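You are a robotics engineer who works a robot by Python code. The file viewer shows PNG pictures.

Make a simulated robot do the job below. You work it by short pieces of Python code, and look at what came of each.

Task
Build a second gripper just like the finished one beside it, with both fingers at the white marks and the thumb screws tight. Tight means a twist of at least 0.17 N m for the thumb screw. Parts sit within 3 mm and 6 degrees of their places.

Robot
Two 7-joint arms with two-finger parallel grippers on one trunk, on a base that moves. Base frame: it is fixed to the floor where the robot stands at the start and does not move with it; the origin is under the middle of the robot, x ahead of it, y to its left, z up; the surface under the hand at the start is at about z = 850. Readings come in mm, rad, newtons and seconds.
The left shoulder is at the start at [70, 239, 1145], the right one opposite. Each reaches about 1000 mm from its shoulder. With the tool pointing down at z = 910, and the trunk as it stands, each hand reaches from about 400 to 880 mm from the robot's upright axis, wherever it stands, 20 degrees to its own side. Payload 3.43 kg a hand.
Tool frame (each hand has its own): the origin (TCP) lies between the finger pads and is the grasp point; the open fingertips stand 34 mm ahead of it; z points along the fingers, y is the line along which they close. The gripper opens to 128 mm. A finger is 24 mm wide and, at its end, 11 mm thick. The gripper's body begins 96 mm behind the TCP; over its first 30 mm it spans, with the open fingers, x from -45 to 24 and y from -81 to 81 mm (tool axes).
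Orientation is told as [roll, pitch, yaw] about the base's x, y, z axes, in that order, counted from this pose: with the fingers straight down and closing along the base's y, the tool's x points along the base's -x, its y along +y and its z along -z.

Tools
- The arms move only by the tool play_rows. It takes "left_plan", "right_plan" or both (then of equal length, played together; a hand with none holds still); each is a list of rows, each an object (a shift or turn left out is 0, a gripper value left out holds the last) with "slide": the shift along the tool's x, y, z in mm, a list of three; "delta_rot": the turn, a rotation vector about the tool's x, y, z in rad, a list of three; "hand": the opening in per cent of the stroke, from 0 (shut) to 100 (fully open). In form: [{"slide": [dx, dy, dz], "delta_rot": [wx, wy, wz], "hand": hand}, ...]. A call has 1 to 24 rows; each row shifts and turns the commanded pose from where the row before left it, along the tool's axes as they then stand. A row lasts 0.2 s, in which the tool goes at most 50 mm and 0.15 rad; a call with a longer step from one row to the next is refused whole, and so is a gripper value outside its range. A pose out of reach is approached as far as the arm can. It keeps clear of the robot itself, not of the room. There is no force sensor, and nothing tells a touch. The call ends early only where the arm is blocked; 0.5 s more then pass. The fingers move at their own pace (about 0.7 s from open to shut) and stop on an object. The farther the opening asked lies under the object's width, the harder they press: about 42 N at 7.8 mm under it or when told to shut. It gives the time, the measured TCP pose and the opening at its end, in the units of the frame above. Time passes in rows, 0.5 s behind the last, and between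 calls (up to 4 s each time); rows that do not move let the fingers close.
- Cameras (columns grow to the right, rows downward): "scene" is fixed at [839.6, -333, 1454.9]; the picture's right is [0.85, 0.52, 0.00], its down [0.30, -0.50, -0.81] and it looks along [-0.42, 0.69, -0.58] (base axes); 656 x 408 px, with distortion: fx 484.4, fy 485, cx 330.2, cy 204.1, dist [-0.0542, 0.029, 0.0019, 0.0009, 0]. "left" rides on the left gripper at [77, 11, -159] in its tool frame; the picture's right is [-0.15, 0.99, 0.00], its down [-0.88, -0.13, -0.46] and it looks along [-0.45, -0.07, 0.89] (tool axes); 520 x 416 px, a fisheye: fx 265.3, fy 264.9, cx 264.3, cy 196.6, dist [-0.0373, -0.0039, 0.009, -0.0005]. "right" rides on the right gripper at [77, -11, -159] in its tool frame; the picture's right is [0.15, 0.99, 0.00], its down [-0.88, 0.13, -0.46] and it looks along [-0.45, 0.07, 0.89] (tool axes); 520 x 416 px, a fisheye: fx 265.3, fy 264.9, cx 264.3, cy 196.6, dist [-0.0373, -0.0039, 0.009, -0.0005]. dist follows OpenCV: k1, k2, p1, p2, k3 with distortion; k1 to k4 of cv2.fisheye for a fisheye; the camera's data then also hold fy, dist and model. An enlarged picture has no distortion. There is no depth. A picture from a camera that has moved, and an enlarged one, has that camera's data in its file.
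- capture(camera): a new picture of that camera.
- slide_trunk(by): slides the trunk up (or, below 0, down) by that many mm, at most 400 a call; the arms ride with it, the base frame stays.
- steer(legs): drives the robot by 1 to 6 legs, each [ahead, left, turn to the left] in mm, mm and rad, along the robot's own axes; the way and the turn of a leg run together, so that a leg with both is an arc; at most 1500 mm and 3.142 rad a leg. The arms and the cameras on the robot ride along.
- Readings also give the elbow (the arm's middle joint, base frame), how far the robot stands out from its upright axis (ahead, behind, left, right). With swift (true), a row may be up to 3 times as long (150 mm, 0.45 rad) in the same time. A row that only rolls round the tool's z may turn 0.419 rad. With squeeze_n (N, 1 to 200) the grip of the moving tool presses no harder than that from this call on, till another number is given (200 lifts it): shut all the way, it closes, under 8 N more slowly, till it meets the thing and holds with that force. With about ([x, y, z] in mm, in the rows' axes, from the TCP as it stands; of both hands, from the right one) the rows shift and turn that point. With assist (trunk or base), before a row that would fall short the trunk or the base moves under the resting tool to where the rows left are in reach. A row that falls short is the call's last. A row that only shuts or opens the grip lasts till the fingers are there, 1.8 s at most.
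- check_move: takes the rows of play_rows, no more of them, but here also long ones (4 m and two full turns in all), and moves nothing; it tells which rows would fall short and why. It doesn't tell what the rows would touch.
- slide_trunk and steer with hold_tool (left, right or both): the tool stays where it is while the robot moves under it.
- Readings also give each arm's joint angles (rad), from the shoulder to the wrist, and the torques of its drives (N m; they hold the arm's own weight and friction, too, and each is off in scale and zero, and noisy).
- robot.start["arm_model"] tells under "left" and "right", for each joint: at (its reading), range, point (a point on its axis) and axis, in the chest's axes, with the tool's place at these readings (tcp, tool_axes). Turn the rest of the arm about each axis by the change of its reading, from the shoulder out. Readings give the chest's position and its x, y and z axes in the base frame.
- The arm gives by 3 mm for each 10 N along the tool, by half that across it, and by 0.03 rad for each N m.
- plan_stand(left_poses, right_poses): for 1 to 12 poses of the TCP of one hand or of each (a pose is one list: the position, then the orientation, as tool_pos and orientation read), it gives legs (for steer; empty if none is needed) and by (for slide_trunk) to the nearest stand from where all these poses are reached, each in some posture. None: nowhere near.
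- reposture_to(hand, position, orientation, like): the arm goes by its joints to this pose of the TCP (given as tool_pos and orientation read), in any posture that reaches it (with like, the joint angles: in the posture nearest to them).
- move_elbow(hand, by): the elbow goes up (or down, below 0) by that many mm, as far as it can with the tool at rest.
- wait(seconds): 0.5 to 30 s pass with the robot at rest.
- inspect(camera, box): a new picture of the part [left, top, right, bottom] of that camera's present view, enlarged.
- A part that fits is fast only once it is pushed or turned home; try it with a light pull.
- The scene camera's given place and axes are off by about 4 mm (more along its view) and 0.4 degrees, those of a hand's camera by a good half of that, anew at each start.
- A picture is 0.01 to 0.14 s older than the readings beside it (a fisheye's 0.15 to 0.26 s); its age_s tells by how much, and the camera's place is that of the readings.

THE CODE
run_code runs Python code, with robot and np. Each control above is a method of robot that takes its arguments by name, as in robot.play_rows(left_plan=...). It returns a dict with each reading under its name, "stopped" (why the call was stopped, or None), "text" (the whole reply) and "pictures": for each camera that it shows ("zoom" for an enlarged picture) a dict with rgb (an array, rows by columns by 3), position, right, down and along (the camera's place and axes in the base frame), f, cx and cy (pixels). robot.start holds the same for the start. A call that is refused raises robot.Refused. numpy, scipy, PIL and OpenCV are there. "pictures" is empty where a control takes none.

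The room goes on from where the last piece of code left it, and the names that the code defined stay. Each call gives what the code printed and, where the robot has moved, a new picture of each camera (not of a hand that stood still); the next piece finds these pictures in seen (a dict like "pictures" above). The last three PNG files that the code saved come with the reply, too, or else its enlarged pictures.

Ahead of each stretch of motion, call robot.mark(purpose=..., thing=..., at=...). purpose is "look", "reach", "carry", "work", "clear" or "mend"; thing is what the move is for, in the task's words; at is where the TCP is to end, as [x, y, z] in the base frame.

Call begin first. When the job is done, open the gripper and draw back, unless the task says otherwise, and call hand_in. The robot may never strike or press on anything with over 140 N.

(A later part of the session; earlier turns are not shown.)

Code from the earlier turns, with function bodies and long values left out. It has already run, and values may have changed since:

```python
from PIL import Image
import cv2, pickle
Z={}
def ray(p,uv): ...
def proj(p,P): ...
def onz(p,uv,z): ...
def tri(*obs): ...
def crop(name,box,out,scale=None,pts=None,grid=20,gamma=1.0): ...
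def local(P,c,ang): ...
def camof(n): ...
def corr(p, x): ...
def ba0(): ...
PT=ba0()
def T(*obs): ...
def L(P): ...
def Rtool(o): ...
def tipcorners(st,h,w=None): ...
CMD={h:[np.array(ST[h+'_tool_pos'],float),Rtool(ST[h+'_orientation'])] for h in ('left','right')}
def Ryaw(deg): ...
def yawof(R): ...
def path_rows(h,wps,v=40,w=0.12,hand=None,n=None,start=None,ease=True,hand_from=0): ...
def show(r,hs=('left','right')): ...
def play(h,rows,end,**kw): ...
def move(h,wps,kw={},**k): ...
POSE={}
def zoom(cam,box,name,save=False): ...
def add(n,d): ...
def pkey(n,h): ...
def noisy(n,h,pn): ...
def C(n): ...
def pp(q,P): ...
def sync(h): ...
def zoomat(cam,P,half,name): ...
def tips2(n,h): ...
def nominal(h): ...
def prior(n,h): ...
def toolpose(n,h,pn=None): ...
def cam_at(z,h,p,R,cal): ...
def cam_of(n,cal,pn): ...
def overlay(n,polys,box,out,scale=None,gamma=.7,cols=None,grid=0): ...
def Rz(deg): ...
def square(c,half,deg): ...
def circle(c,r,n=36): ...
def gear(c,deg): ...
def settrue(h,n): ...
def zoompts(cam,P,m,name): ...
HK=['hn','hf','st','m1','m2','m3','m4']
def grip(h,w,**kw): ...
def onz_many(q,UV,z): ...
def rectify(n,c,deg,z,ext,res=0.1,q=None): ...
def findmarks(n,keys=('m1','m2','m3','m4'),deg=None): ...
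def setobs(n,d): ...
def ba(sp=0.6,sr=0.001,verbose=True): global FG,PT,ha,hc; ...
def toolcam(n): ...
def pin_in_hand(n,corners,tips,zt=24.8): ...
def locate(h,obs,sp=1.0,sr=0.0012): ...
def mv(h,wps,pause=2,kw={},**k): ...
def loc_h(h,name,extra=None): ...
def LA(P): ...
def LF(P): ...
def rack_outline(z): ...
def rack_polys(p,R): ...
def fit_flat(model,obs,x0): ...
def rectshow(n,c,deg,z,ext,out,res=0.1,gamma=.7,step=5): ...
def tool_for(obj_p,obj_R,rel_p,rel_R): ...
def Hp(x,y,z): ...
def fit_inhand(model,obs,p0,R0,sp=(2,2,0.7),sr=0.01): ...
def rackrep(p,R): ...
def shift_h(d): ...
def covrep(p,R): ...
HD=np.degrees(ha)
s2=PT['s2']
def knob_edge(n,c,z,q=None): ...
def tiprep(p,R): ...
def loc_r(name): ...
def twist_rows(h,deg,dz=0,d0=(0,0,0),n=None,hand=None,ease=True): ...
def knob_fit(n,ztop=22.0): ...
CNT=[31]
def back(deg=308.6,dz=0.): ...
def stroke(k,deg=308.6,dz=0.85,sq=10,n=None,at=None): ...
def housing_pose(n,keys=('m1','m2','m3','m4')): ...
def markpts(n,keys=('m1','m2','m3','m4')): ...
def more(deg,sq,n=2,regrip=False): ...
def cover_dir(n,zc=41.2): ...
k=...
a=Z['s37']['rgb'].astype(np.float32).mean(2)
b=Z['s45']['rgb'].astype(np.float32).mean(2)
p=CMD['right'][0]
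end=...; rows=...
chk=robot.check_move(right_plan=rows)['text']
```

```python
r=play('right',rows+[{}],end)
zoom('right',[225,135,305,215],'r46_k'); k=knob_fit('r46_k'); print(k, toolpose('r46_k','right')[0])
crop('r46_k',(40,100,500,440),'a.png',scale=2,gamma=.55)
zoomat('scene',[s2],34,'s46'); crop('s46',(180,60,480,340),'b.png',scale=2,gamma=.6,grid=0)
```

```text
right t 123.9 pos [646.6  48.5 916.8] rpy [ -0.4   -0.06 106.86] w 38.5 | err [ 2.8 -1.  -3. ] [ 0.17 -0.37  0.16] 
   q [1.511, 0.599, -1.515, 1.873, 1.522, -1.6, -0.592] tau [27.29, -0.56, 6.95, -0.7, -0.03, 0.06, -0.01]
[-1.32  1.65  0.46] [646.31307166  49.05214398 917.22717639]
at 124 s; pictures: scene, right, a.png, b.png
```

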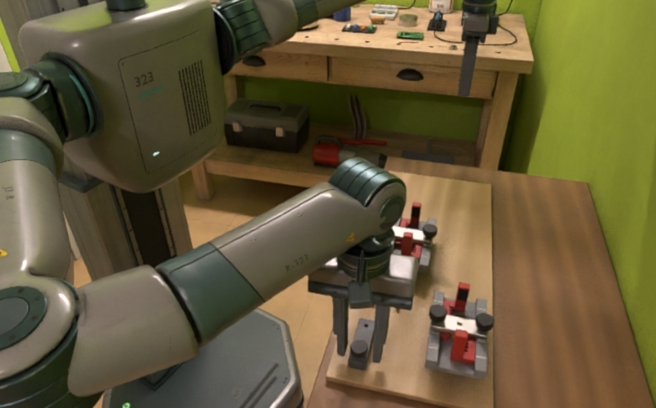

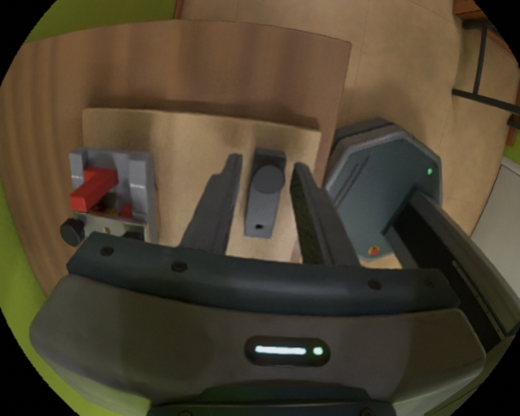

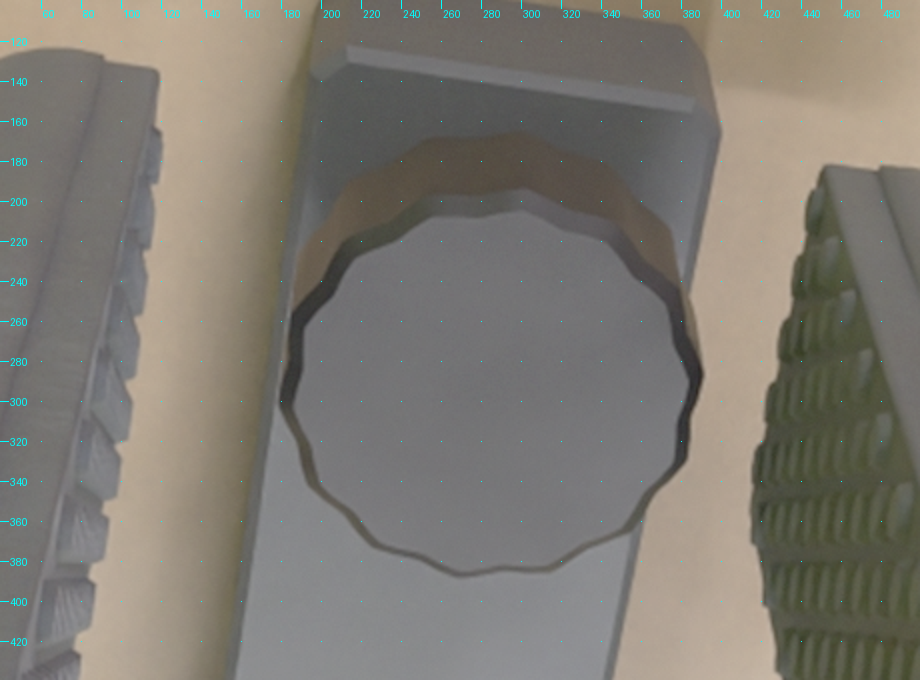

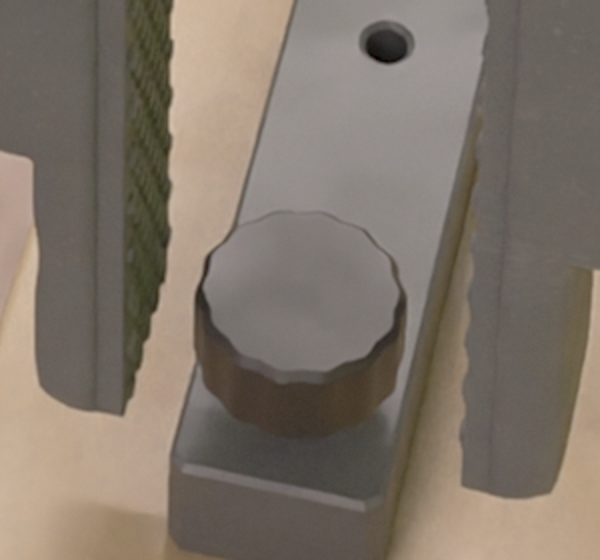

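```python
k=knob_fit('r46_k',ztop=19.5); print(k)
p,R=toolpose('r46_k','right'); CMD['right']=[p,R]
tp=p+R@[k[0]*.8,k[1]*.85,0]+[0,0,2.0]
rows,end=path_rows('right',[(tp,106.7)],n=1,ease=False)
r=play('right',rows+[{},{'hand':0}],end,squeeze_n=12)
zoom('right',[225,135,305,215],'r47_k'); print(knob_fit('r47_k'),toolpose('r47_k','right')[0])
zoomat('scene',[s2],34,'s47')
a=Z['s46']['rgb'].astype(np.float32).mean(2); b=Z['s47']['rgb'].astype(np.float32).mean(2)
Image.fromarray(np.clip(np.dstack([a,b,b])*1.5,0,255).astype(np.uint8)[100:340,200:460]).resize((780,720),Image.BICUBIC).save('a.png')
```

```text
[-0.04  1.41  0.32]
right t 125.8 pos [644.   48.7 920. ] rpy [  0.34   0.17 106.8 ] w 23.7 | err [-1.2 -0.   0.8] [-0.26  0.28  0.1 ] 
   q [1.515, 0.593, -1.515, 1.868, 1.532, -1.613, -0.59] tau [27.04, -0.5, 7.77, -1.41, -0.21, 0.3, -0.08]
[-0.45 -0.19 25.51] [644.28273471  49.60191231 919.80611005]
at 126 s; pictures: scene, right, a.png
```

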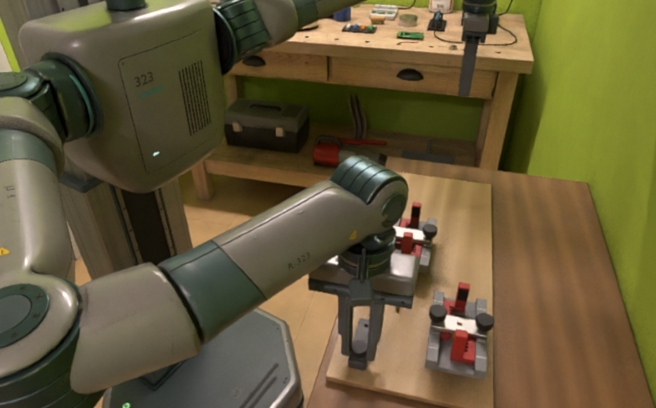

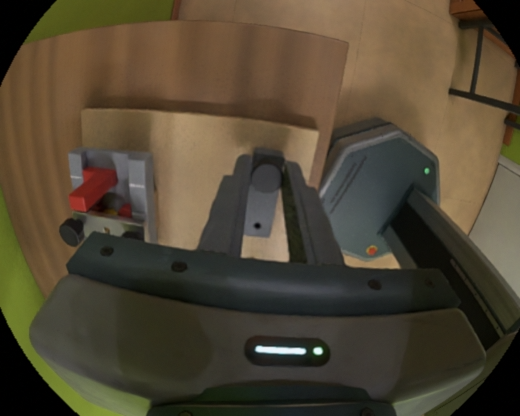

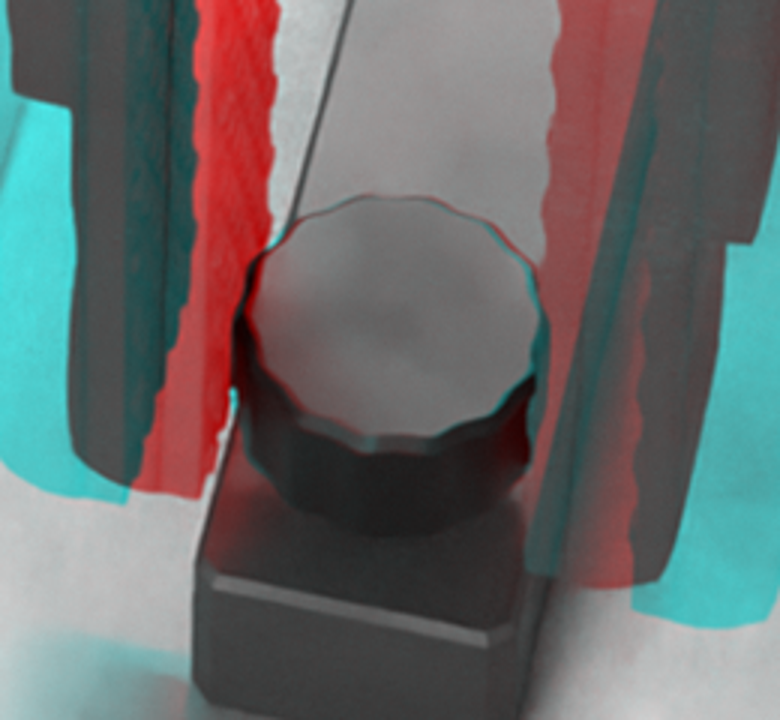

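```python
settrue('right','r47_k'); p=CMD['right'][0]
hc2=np.array([611.8,296.0,0]); hd2=HD-2.7
HN=hc2+Rz(hd2)@[-32.5,0.1,0]; print(HN)
tip_t=np.array([-0.2,-0.3,53.7]); yw=236
tp=np.array([HN[0],HN[1],919.5])-Ryaw(yw)@tip_t
robot.mark(purpose='carry',thing='second thumb screw',at=[HN[0],HN[1],959])
rows1,e1=path_rows('right',[(p+[0,0,26],112)],n=3,ease=False)
rows2,end=path_rows('right',[((632,85,995),135),((595,215,1020),200),(tp+[0,0,34],228),(tp,yw)],v=40,w=0.15,n=18,ease=False,start=e1)
rows=rows1+rows2
chk=robot.check_move(right_plan=rows)['text']; print(len(rows),chk,[round(np.linalg.norm(r_['slide'])) for r_ in rows]); assert 'every row' in chk and len(rows)<=22
r=play('right',rows+[{},{}],end)
zoompts('right',[PT[k] for k in HK],12,'r48_h'); c,hd=housing_pose('r48_h'); p,R=toolpose('r48_h','right'); print(p)
zoomat('scene',[Hp(-20,0,922)],34,'s48')
HN=np.array([*c,0])+Rz(hd)@[-32.5,0.1,0]; print('hole',HN,'tip',p+R@tip_t)
crop('r48_h',(0,0,520,520),'a.png',scale=2,gamma=.7,pts=proj(C('r48_h'),[HN+[0,0,914.4]]))
crop('s48',(180,80,400,300),'c.png',scale=4,gamma=.6,grid=10,pts=proj(C('s48'),[HN+[0,0,914.4],p+R@tip_t,p+R@[-.2,0,22]]))
```

```text
[580.24520535 288.21829489   0.        ]
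21 every row is in reach [9, 9, 9, 21, 20, 17, 14, 14, 14, 14, 14, 15, 15, 15, 16, 16, 22, 24, 19, 9, 32]
right t 130.8 pos [582.5 287.1 973.6] rpy [   0.29    0.34 -124.22] w 23.7 | err [ 1.9 -1.1  0.4] [ 0.12 -0.43 -0.22] 
   q [1.573, 0.077, -1.428, 1.721, 1.583, -1.707, -2.47] tau [25.79, 0.69, 7.34, -1.36, -0.09, 0.18, -0.03]
['m1', 'm3', 'm4'] centre [612.1  295.85] turn -1.42 scale 0.9986
[581.86415751 287.42538191 974.02797296]
hole [580.73002335 287.37082416   0.        ] tip [581.83575238 287.61261973 920.32709647]
at 131 s; pictures: scene, right, a.png, c.png
```

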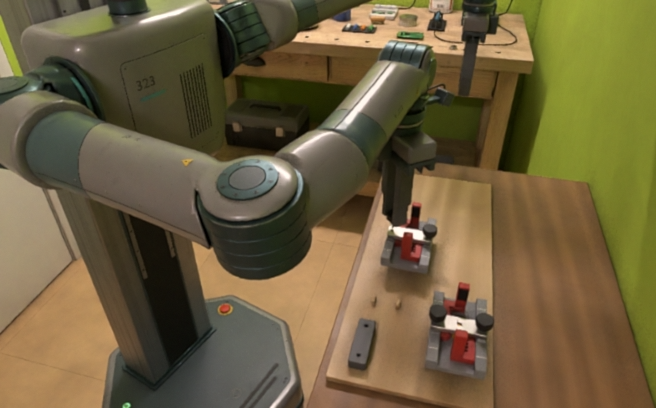

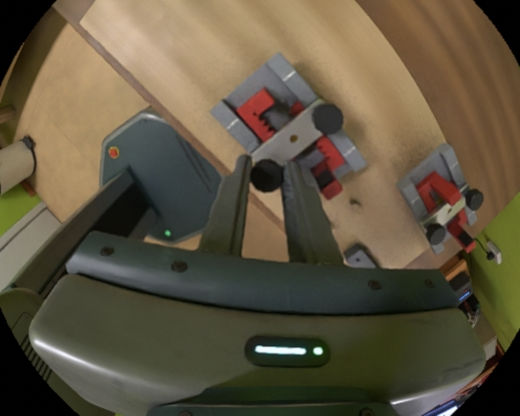

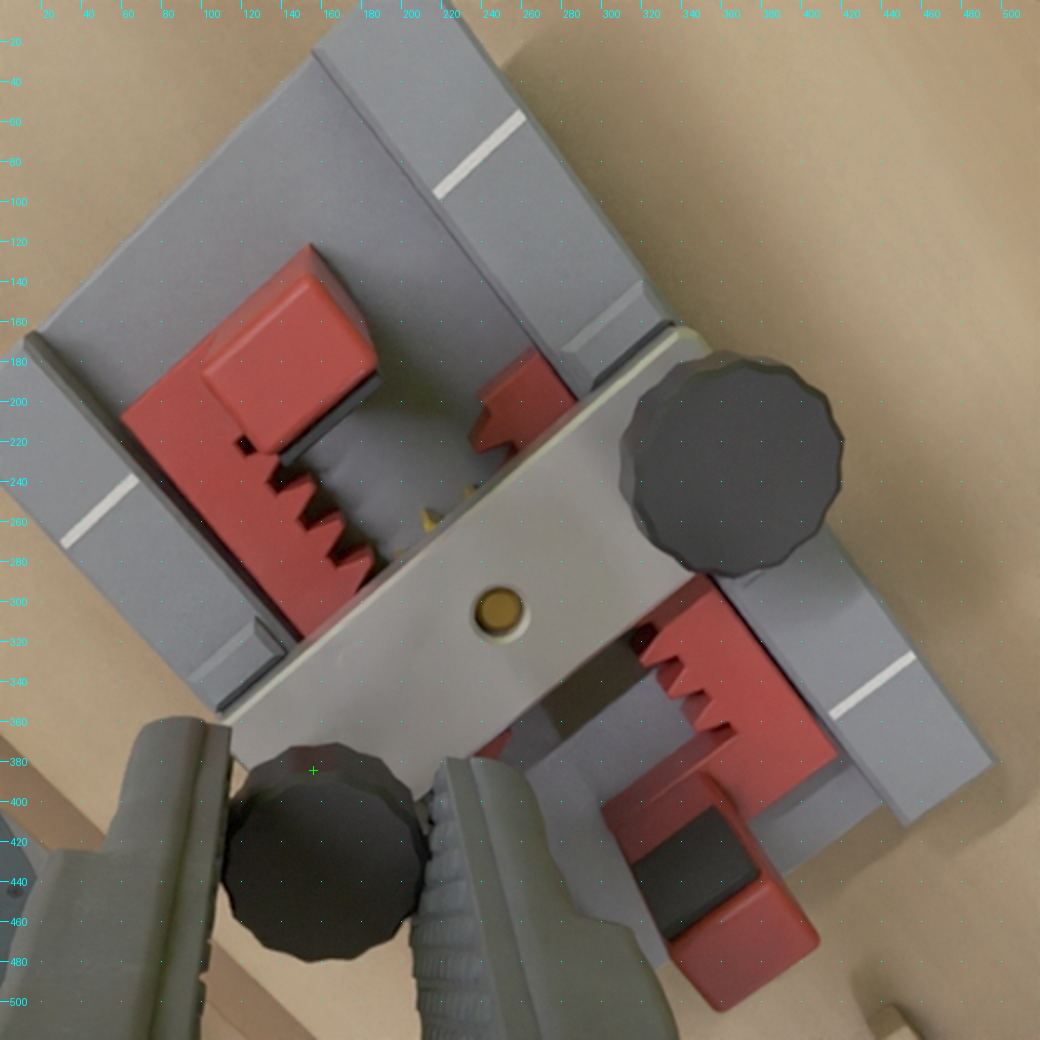

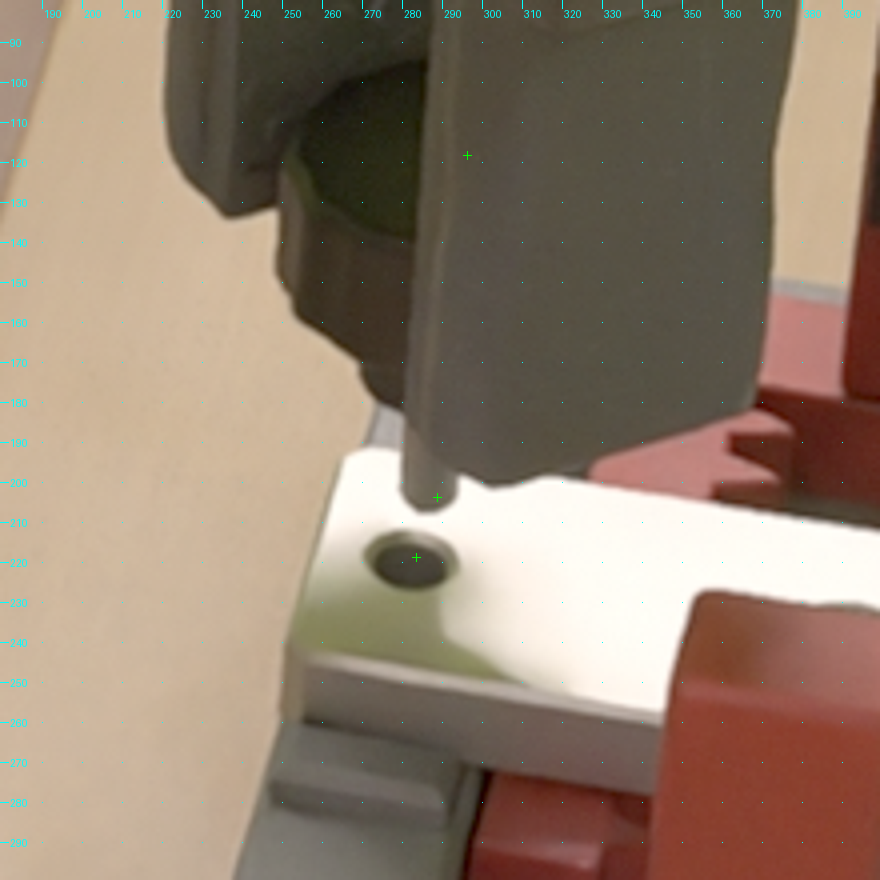

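```python
CMD['right']=[p,R]
rows,end=path_rows('right',[(p+shift_h([-0.7,0.05,-4]),R)],n=2,ease=False)
rows2,end=path_rows('right',[(p+shift_h([-0.75,0.05,-15.0]),R)],n=4,ease=False,start=end)
r=play('right',rows+rows2+[{},{}],end,squeeze_n=10)
zoompts('right',[PT[k] for k in HK],12,'r49_h'); c,hd=housing_pose('r49_h'); p,R=toolpose('r49_h','right'); print(p)
HN=np.array([*c,0])+Rz(hd)@[-32.5,0.1,0]; print('hole',HN,'tip',p+R@tip_t)
zoomat('scene',[Hp(-20,0,922)],34,'s49'); zoom('right',[225,135,305,215],'r49_k'); print(knob_fit('r49_k'))
a=Z['s48']['rgb'].astype(np.float32).mean(2); b=Z['s49']['rgb'].astype(np.float32).mean(2)
Image.fromarray(np.dstack([a,b,b]).astype(np.uint8)[:,150:600]).resize((900,824),Image.BICUBIC).save('a.png')
```

```text
right t 132.5 pos [581.8 289.  960.1] rpy [   0.23    0.34 -124.27] w 23.7 | err [0.7 1.7 1.1] [-0.04 -0.03 -0.08] 
   q [1.552, 0.077, -1.442, 1.724, 1.56, -1.693, -2.468] tau [26.05, -1.65, 7.0, -1.31, -0.74, 0.7, -0.04]
['m1', 'm3', 'm4'] centre [612.7  296.75] turn -1.28 scale 1.0028
[581.66384993 288.48333214 960.02457733]
hole [581.3517212  288.19154099   0.        ] tip [581.66742834 288.66083411 906.32366039]
[-0.35 -0.15  0.2 ]
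at 133 s; pictures: scene, right, a.png
```

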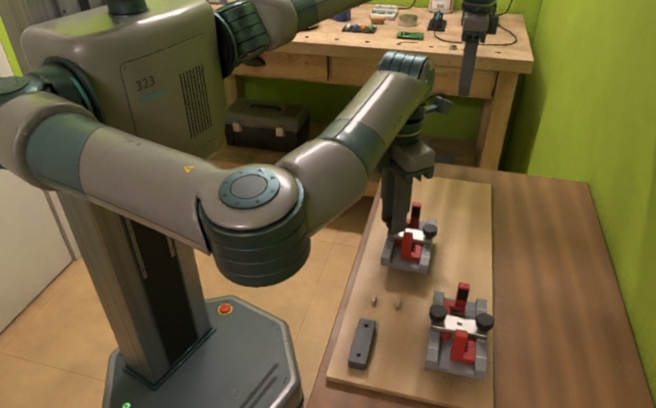

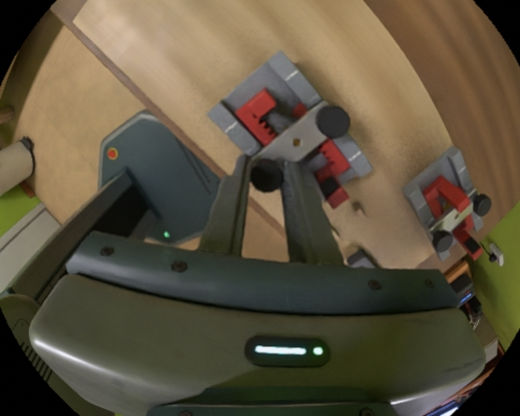

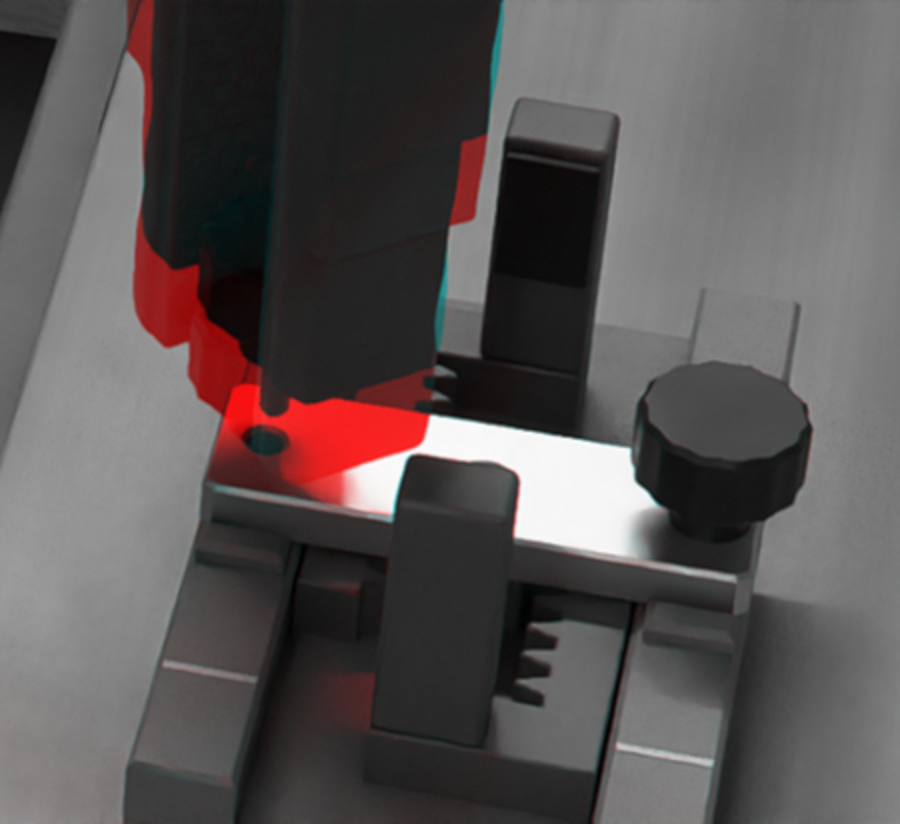

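```python
robot.mark(purpose='work',thing='second thumb screw',at=[HN[0],HN[1],956])
CMD['right']=[p,R]
rows,end=twist_rows('right',298,dz=0.7,d0=[-0.3,-0.45,-0.6])
r=play('right',rows+[{}],end,squeeze_n=10)
CNT[0]=50; zoom('right',[225,135,305,215],'r50_k'); print(knob_fit('r50_k')); zoomat('scene',[Hp(-20,0,922)],34,'s50')
crop('s50',(200,100,360,270),'c.png',scale=4,gamma=.6,grid=10)
k=back(deg=312)
```

```text
right t 135.9 pos [579.9 287.8 959.2] rpy [  0.06  -0.06 -62.34] w 23.7 | err [-1.5 -0.2  0.5] [-0.21  0.31 -0.07] 
   q [1.546, 0.077, -1.452, 1.723, 1.559, -1.688, 2.731] tau [24.04, 1.31, 5.35, -1.25, -0.48, 0.01, 0.02]
[-0.41 -0.13 25.61]
right t 140.1 pos [580.3 288.2 957.1] rpy [   0.4     0.29 -110.07] w 30.9 | err [-1.1  0.2 -1.6] [-0.06 -0.09  0.2 ] 
   q [1.546, 0.079, -1.457, 1.73, 1.553, -1.681, -2.712] tau [26.31, 0.36, 7.66, -1.25, -0.03, 0.17, -0.07]
knob [-0.72  0.95  3.07]
at 140 s; pictures: scene, right, c.png
```

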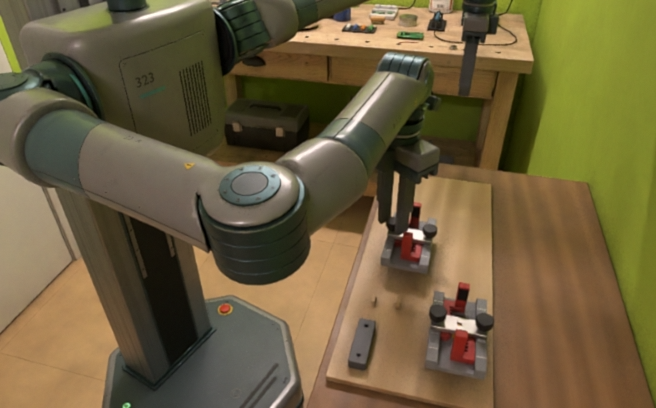

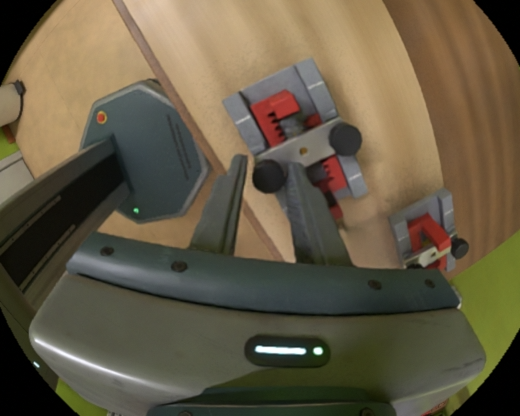

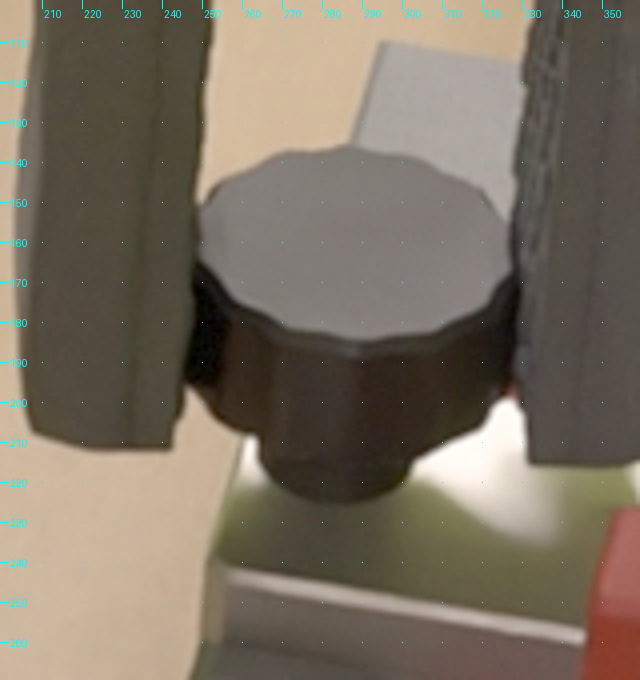

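```python
AT=Hp(-20,0,922)
i=stroke(np.array([k[0]+.3,k[1]])*0.5,deg=312,dz=0.6,at=AT)
crop('s%d'%i,(200,100,360,270),'a.png',scale=4,gamma=.6,grid=10)
k=back(deg=312)
i=stroke(np.array([k[0]+.3,k[1]])*0.5,deg=312,dz=0.7,at=AT)
crop('s%d'%i,(200,100,360,270),'c.png',scale=4,gamma=.6,grid=10)
```

```text
right t 144.4 pos [580.6 287.7 956.7] rpy [  0.23  -0.11 -62.05] w 24.1 | err [-1.2 -0.2 -1.4] [-0.18  0.13  0.22] 
   q [1.552, 0.079, -1.463, 1.726, 1.559, -1.677, 2.73] tau [27.06, 1.06, 7.71, -0.93, -0.41, 0.18, 0.06]
knob [-0.66 -0.01  1.97]
right t 148.5 pos [581.  286.9 957.8] rpy [  -0.06    0.11 -110.01] w 31.3 | err [-0.8 -1.  -0.3] [-0.06  0.4   0.26] 
   q [1.566, 0.08, -1.47, 1.723, 1.576, -1.67, -2.719] tau [27.71, 0.14, 7.85, -1.37, 0.08, 0.21, -0.11]
knob [-0.93 -0.54  4.78]
right t 152.7 pos [580.9 287.4 957.7] rpy [  0.    -0.06 -62.28] w 24.1 | err [-0.9 -0.5  0.3] [-0.24  0.36 -0.01] 
   q [1.553, 0.079, -1.463, 1.723, 1.564, -1.677, 2.73] tau [27.54, 0.49, 7.19, -1.2, -0.32, -0.19, -0.07]
knob [-0.52 -0.06  3.28]
at 153 s; pictures: scene, right, a.png, c.png
```

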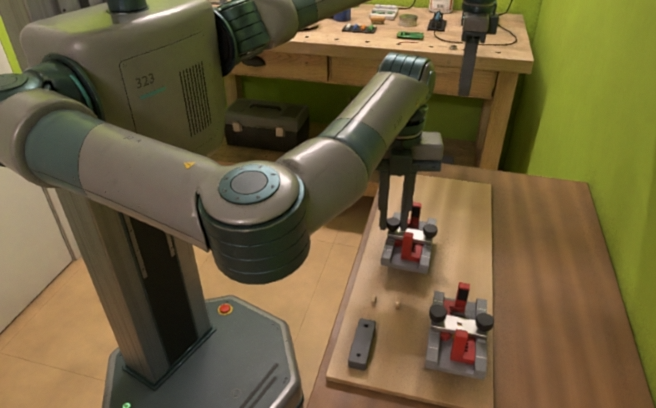

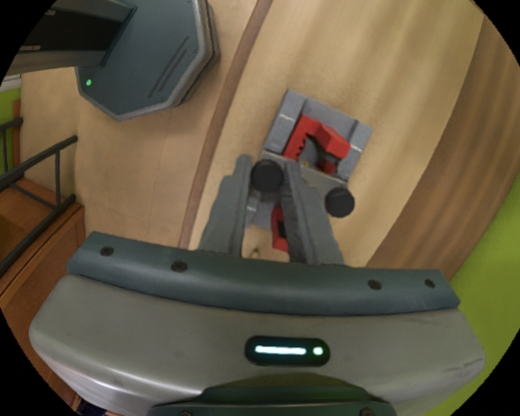

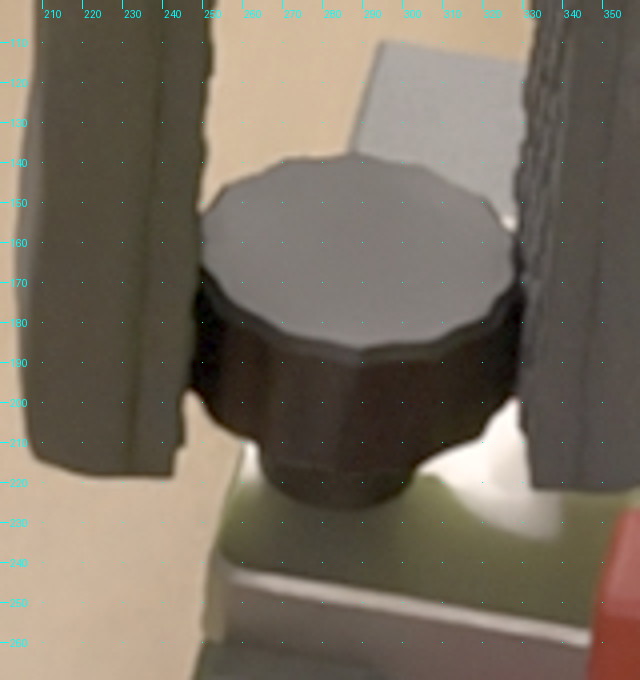

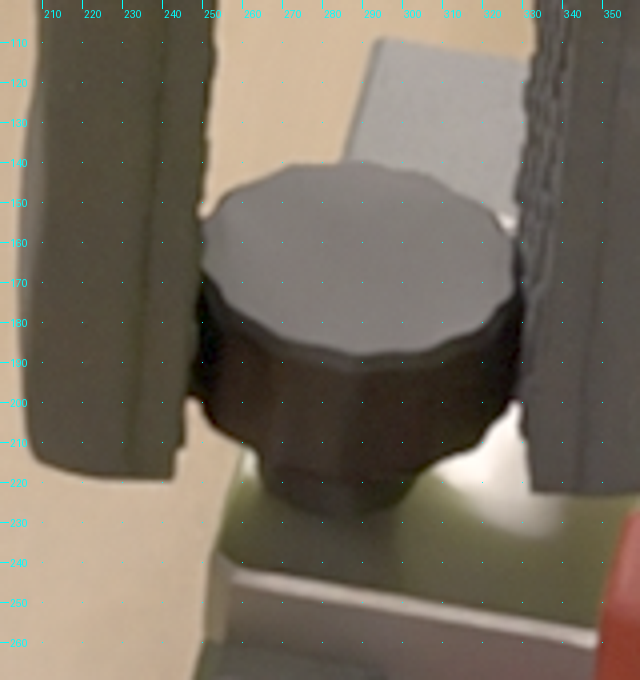

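```python
k=back(deg=312)
i=stroke(np.array([k[0]+.3,k[1]])*0.4,deg=312,dz=0.7,at=AT); k2=knob_fit('r%d_k'%i)
crop('s%d'%i,(200,100,360,270),'a.png',scale=4,gamma=.6,grid=10)
slip=(k[2]-k2[2]+12.86)%25.71-12.86; print('slip',slip)
if abs(slip)<3.5:
    k=back(deg=312)
    i=stroke(np.array([k[0]+.3,k[1]])*0.4,deg=285,dz=0.55,at=AT); k2=knob_fit('r%d_k'%i); print('slip',(k[2]-k2[2])%25.71)
    crop('s%d'%i,(200,100,360,270),'c.png',scale=4,gamma=.6,grid=10)
```

```text
right t 156.8 pos [581.6 288.8 956.4] rpy [  -0.11    0.   -110.18] w 31.2 | err [-0.2  0.9 -1. ] [-0.15  0.5   0.09] 
   q [1.541, 0.079, -1.464, 1.721, 1.555, -1.676, -2.719] tau [26.16, -0.81, 7.47, -1.26, -0.06, 0.11, -0.1]
knob [-0.81 -0.15  6.54]
right t 161.0 pos [581.2 289.2 956. ] rpy [  0.    -0.11 -61.88] w 24.0 | err [-0.6  1.3 -0.7] [-0.29  0.33  0.39] 
   q [1.478, 0.068, -1.396, 1.723, 1.497, -1.751, 2.723] tau [27.2, 0.31, 6.65, -0.02, -0.29, 0.0, 0.04]
knob [-0.71 -0.11  6.21]
slip 0.33000000000000007
right t 165.0 pos [581.8 289.1 956.9] rpy [   0.11    0.17 -110.12] w 31.1 | err [0.  1.2 0.2] [-0.06  0.22  0.15] 
   q [1.546, 0.079, -1.461, 1.723, 1.557, -1.679, -2.721] tau [26.41, 0.49, 7.99, -1.19, -0.26, 0.3, -0.04]
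knob [-0.25 -0.34  8.78]
right t 169.1 pos [582.3 286.6 956. ] rpy [ -0.06   0.   -34.89] w 23.6 | err [ 0.5 -1.3 -0.2] [-0.23  0.42  0.38] 
   q [1.504, 0.072, -1.407, 1.719, 1.525, -1.738, 2.246] tau [26.55, -2.12, 7.91, -1.36, -0.1, 0.34, 0.08]
knob [ 1.74 -0.24 15.92]
slip 18.57
at 169 s; pictures: scene, right, a.png, c.png
```

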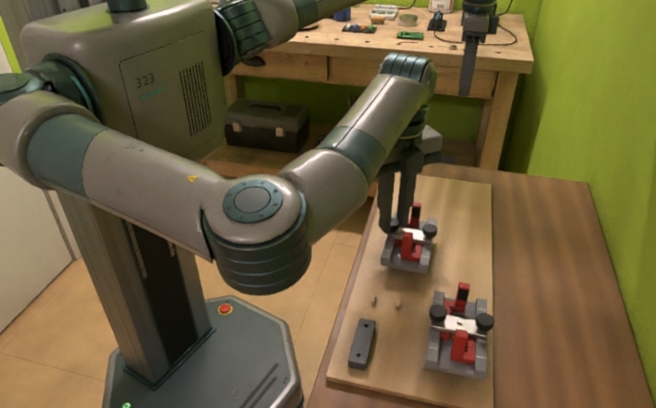

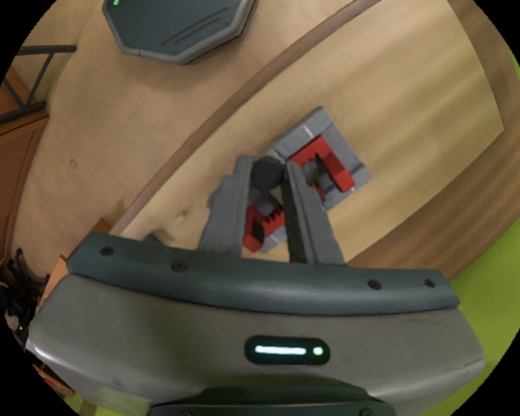

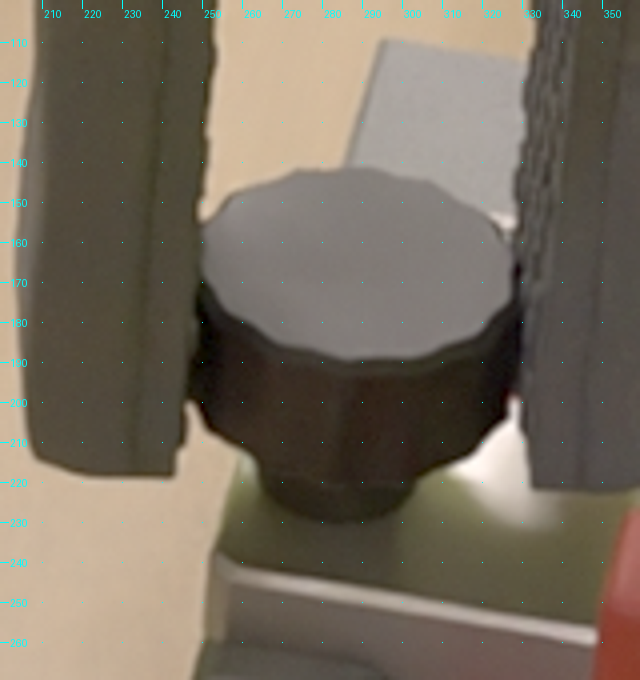

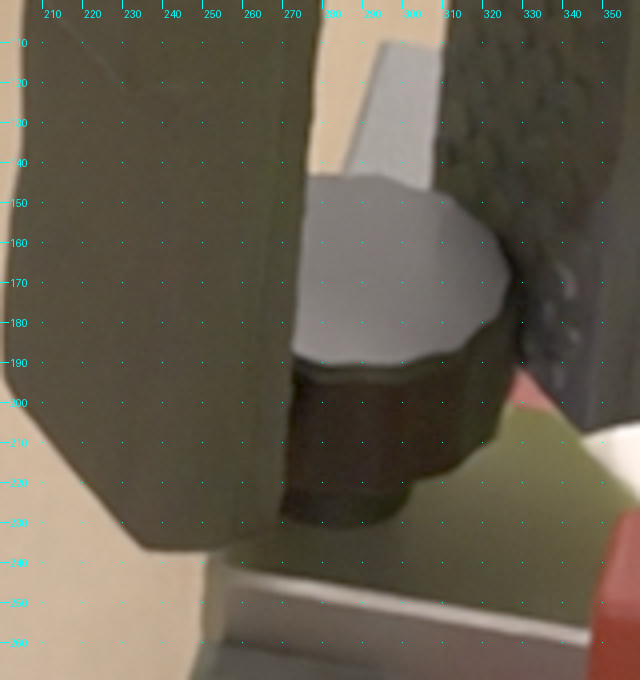

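```python
k=back(deg=75)
R=CMD['right'][1]; d0=R@[(k[0]+.55)*.6,k[1]*.6,0]; print(d0)
rows0,end=path_rows('right',[(CMD['right'][0]+d0,R)],n=1,ease=False); CMD['right']=end
rows,end=twist_rows('right',38,n=3,ease=False)
r=play('right',rows0+[{'hand':0}]+rows,end,squeeze_n=26)
zoom('right',[225,135,305,215],'r60_k'); k2=knob_fit('r60_k'); print(k2,'slip',(k[2]-k2[2])%25.71)
```

```text
right t 171.2 pos [581.3 288.2 957.5] rpy [ 0.23  0.11 40.05] w 31.1 | err [-0.5  0.3  1.3] [-0.08  0.62  0.32] 
   q [1.527, 0.075, -1.424, 1.719, 1.548, -1.716, 0.942] tau [27.07, 0.44, 6.93, -0.89, 0.08, 0.31, 0.03]
knob [ 1.22 -0.28 12.05]
[-0.70932809 -0.80800156 -0.00742565]
right t 172.9 pos [580.7 286.9 957.8] rpy [ 0.17 -0.23  2.18] w 23.4 | err [-0.3 -0.2  1.6] [-0.01  0.16  0.45] 
   q [1.517, 0.075, -1.41, 1.726, 1.534, -1.728, 1.609] tau [26.52, -0.37, 7.81, -1.57, -0.4, -0.06, 0.14]
[ 0.46 -0.23 11.08] slip 0.9700000000000006
at 173 s; pictures: scene, right, 335_zoom.png, 337_zoom.png
```

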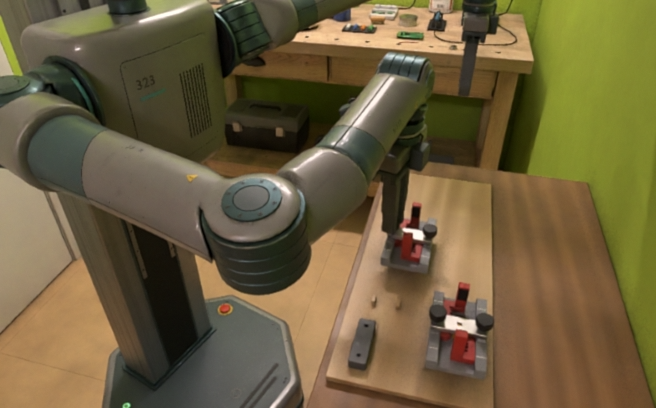

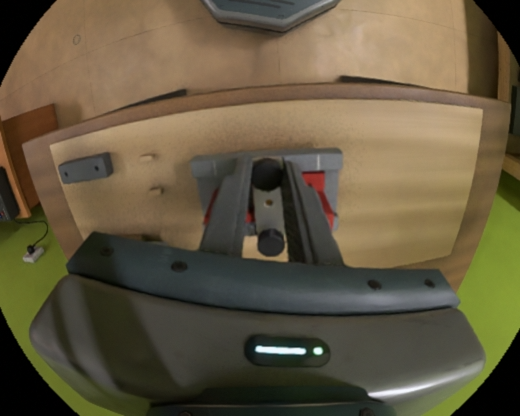

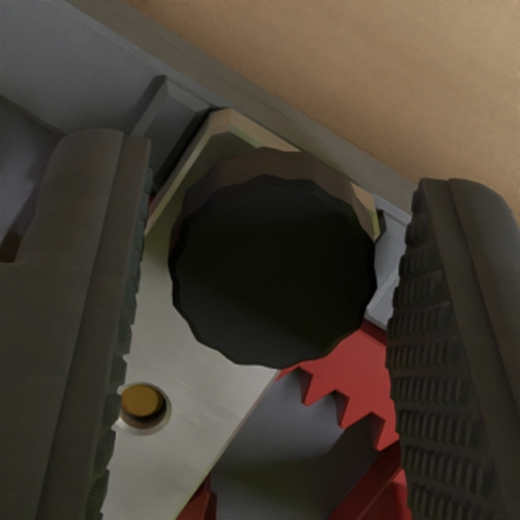

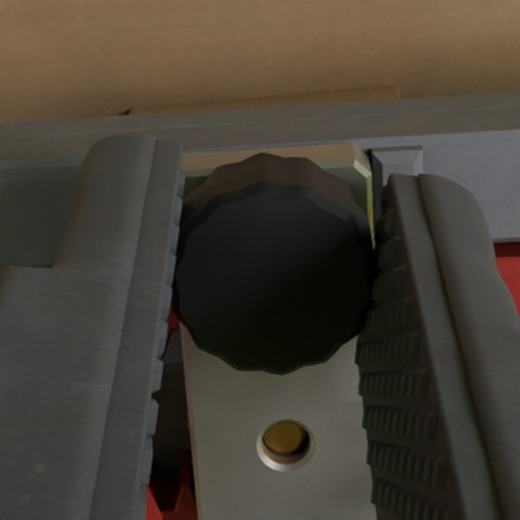

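```python
CNT[0]=60
more(16,29)
```

```text
right t 173.9 pos [581.  287.  957.8] rpy [ -0.06   0.   -13.64] w 23.4 | err [-0.  -0.1  1.6] [-0.24  0.4   0.63] 
   q [1.511, 0.073, -1.405, 1.723, 1.532, -1.737, 1.88] tau [26.4, 1.14, 7.16, -2.12, -0.84, -0.32, 0.19]
knob [ 0.67 -0.22 10.1 ]
at 174 s; pictures: scene, right, 340_zoom.png
```

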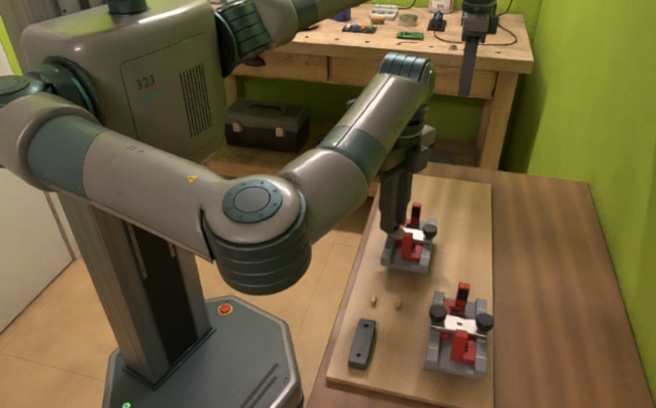

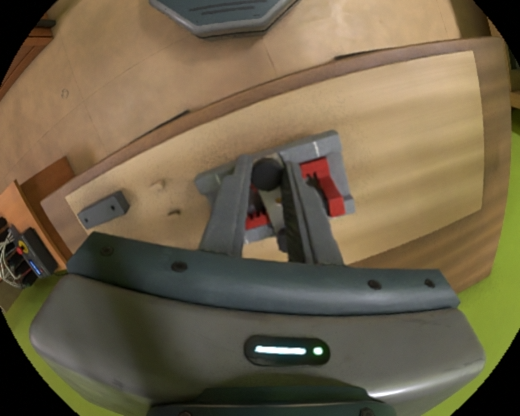

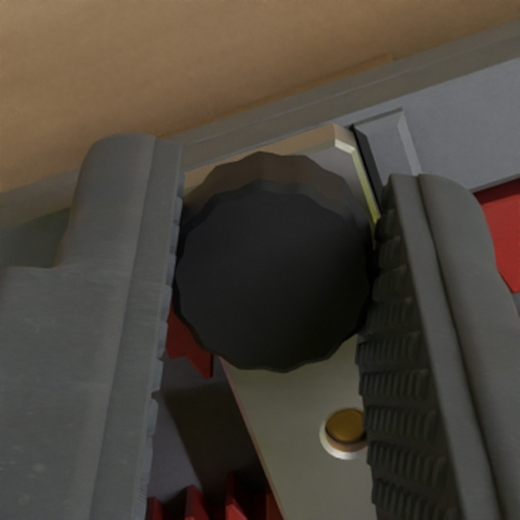

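```python
more(14,29)
```

```text
right t 174.7 pos [580.9 286.9 957.7] rpy [  0.11   0.17 -27.67] w 23.4 | err [-0.1 -0.2  1.5] [-0.01  0.49  0.6 ] 
   q [1.508, 0.073, -1.398, 1.724, 1.529, -1.742, 2.124] tau [26.1, 1.81, 7.38, -0.69, 0.08, -0.68, 0.23]
knob [ 0.66 -0.18  9.93]
at 175 s; pictures: scene, right, 343_zoom.png
```

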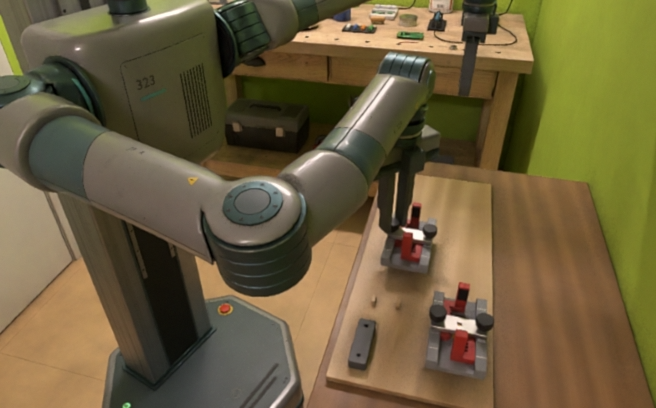

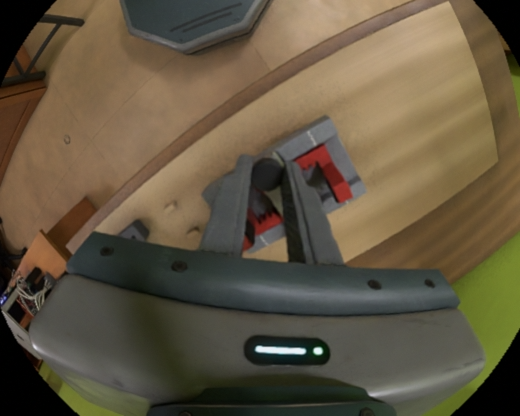

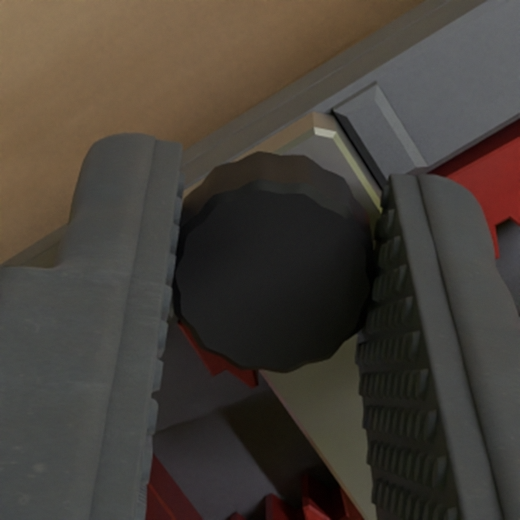

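```python
more(14,29)
```

```text
right t 175.6 pos [580.8 286.9 957.7] rpy [  0.23   0.34 -41.48] w 23.4 | err [-0.2 -0.2  1.5] [0.21 0.49 0.79] 
   q [1.501, 0.075, -1.391, 1.726, 1.525, -1.745, 2.367] tau [25.05, 1.34, 6.12, -0.52, 0.18, -0.64, 0.21]
knob [ 0.47 -0.2   8.49]
at 176 s; pictures: scene, right, 346_zoom.png
```

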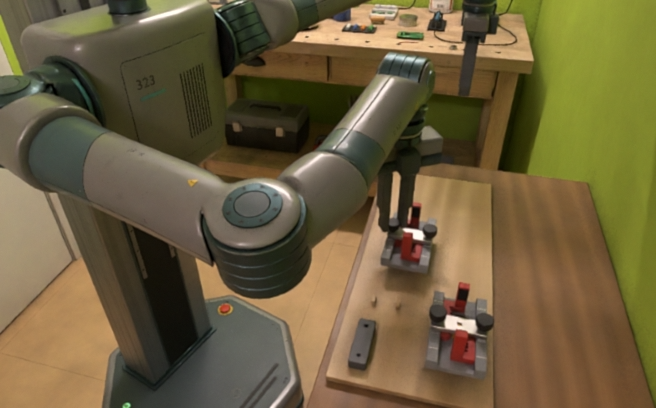

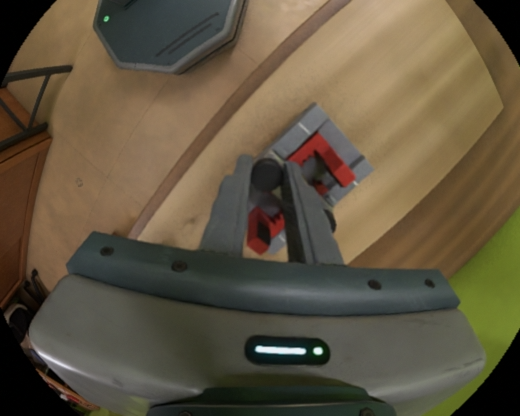

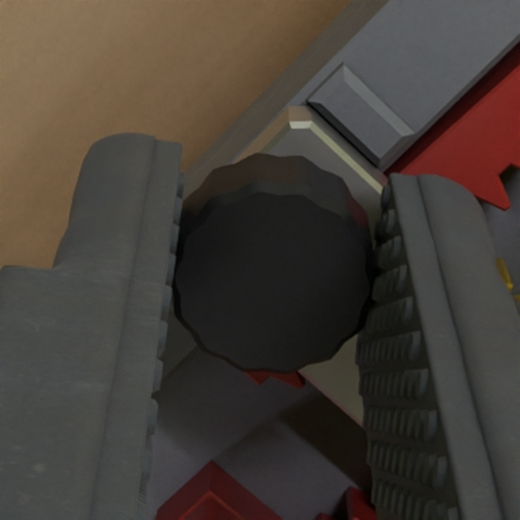

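```python
robot.mark(purpose='clear',thing='second thumb screw',at=[590,290,978])
r=play('right',[{'hand':34/1.28}],CMD['right'])
zoompts('right',[PT[k] for k in HK],12,'r64_h')
try: c,hd=housing_pose('r64_h')
except Exception as e: c,hd=np.array([612.0,296.2]),HD-2.2; print(e)
p,R=toolpose('r64_h','right'); CMD['right']=[p,R]
F=np.array([*c,0])+Rz(hd)@[32.45,0,0]; print(p,F)
assert np.linalg.norm(F[:2]-[643.3,304.7])<3
robot.mark(purpose='reach',thing='first thumb screw',at=[F[0],F[1],955.5])
rows,end=path_rows('right',[(p+[1,0,21],-28),((p+F)*[.5,.5,0]+[0,0,984],5),(F+[-1,0,977],32),(F+[0,0,956],42)],v=22,w=0.15,n=12)
print(len(rows)); r=play('right',rows+[{},{}],end)
zoom('right',[225,135,305,215],'r65_k'); k=knob_fit('r65_k',ztop=21.5); print(k)
crop('r65_k',(60,100,480,440),'a.png',scale=2,gamma=.55)
```

```text
right t 176.3 pos [580.5 286.  956.8] rpy [ -0.06  -0.06 -42.28] w 34.5 | err [-0.5 -1.1  0.6] [-0.27  0.38 -0.02] 
   q [1.503, 0.072, -1.395, 1.723, 1.525, -1.751, 2.379] tau [26.19, -1.33, 7.6, -1.51, 0.04, 0.24, -0.03]
['m1', 'm3', 'm4'] centre [611.65 296.41] turn -1.3 scale 1.0007
[580.35886497 286.66475105 956.90638631] [642.92905893 305.04595598   0.        ]
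14
right t 179.7 pos [641.6 306.3 956.6] rpy [ 0.29 -0.23 42.17] w 34.5 | err [-1.3  1.3  0.6] [0.37 0.02 0.17] 
   q [1.532, 0.021, -1.443, 1.484, 1.518, -1.686, 0.721] tau [27.93, -1.68, 7.69, -0.92, -0.07, 0.05, -0.05]
[ 0.44 -1.64 24.96]
at 180 s; pictures: scene, right, a.png
```

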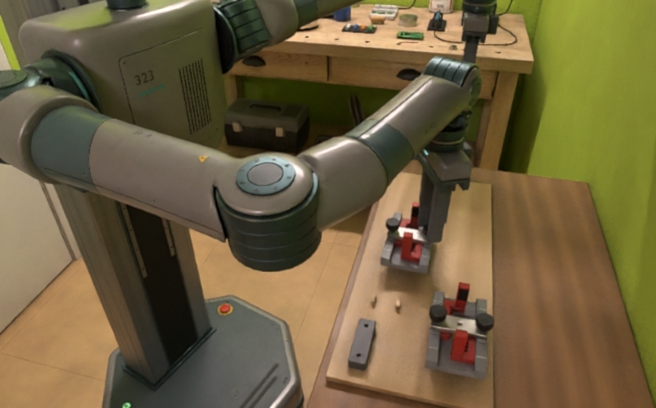

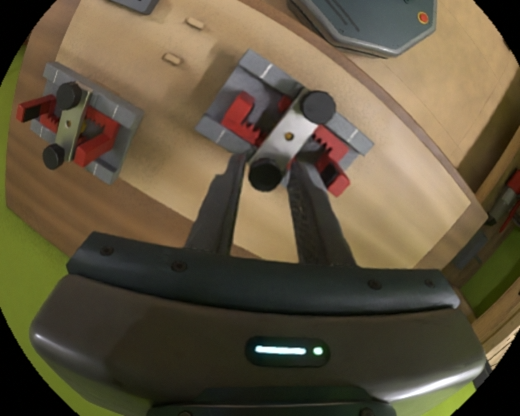

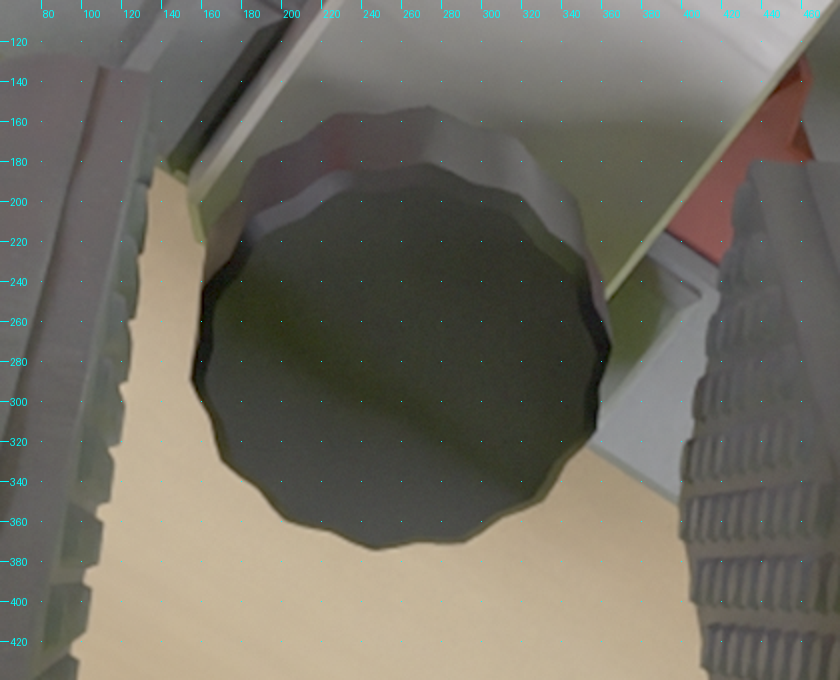

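```python
robot.mark(purpose='work',thing='first thumb screw',at=[643,305,956])
R=CMD['right'][1]; d0=R@[k[0]*.6,(k[1]+.1)*.8,0]
rows0,end=path_rows('right',[(CMD['right'][0]+d0,R)],n=1,ease=False); CMD['right']=end
rows,end=twist_rows('right',18,n=2,ease=False)
r=play('right',rows0+[{'hand':0},{}]+rows,end,squeeze_n=32)
zoom('right',[225,135,305,215],'r66_k'); k2=knob_fit('r66_k'); print(k2,'slip',(k[2]-k2[2])%25.71)
```

```text
right t 181.6 pos [642.7 305.6 956. ] rpy [ 0.06 -0.11 24.69] w 23.5 | err [-0.9  1.6 -0. ] [ 0.1  -0.08  0.69] 
   q [1.525, 0.021, -1.433, 1.484, 1.508, -1.698, 1.025] tau [26.84, -1.58, 7.03, -0.22, 0.71, -0.3, 0.21]
[ 0.3  -0.27 24.51] slip 0.4499999999999993
at 182 s; pictures: scene, right, 355_zoom.png
```

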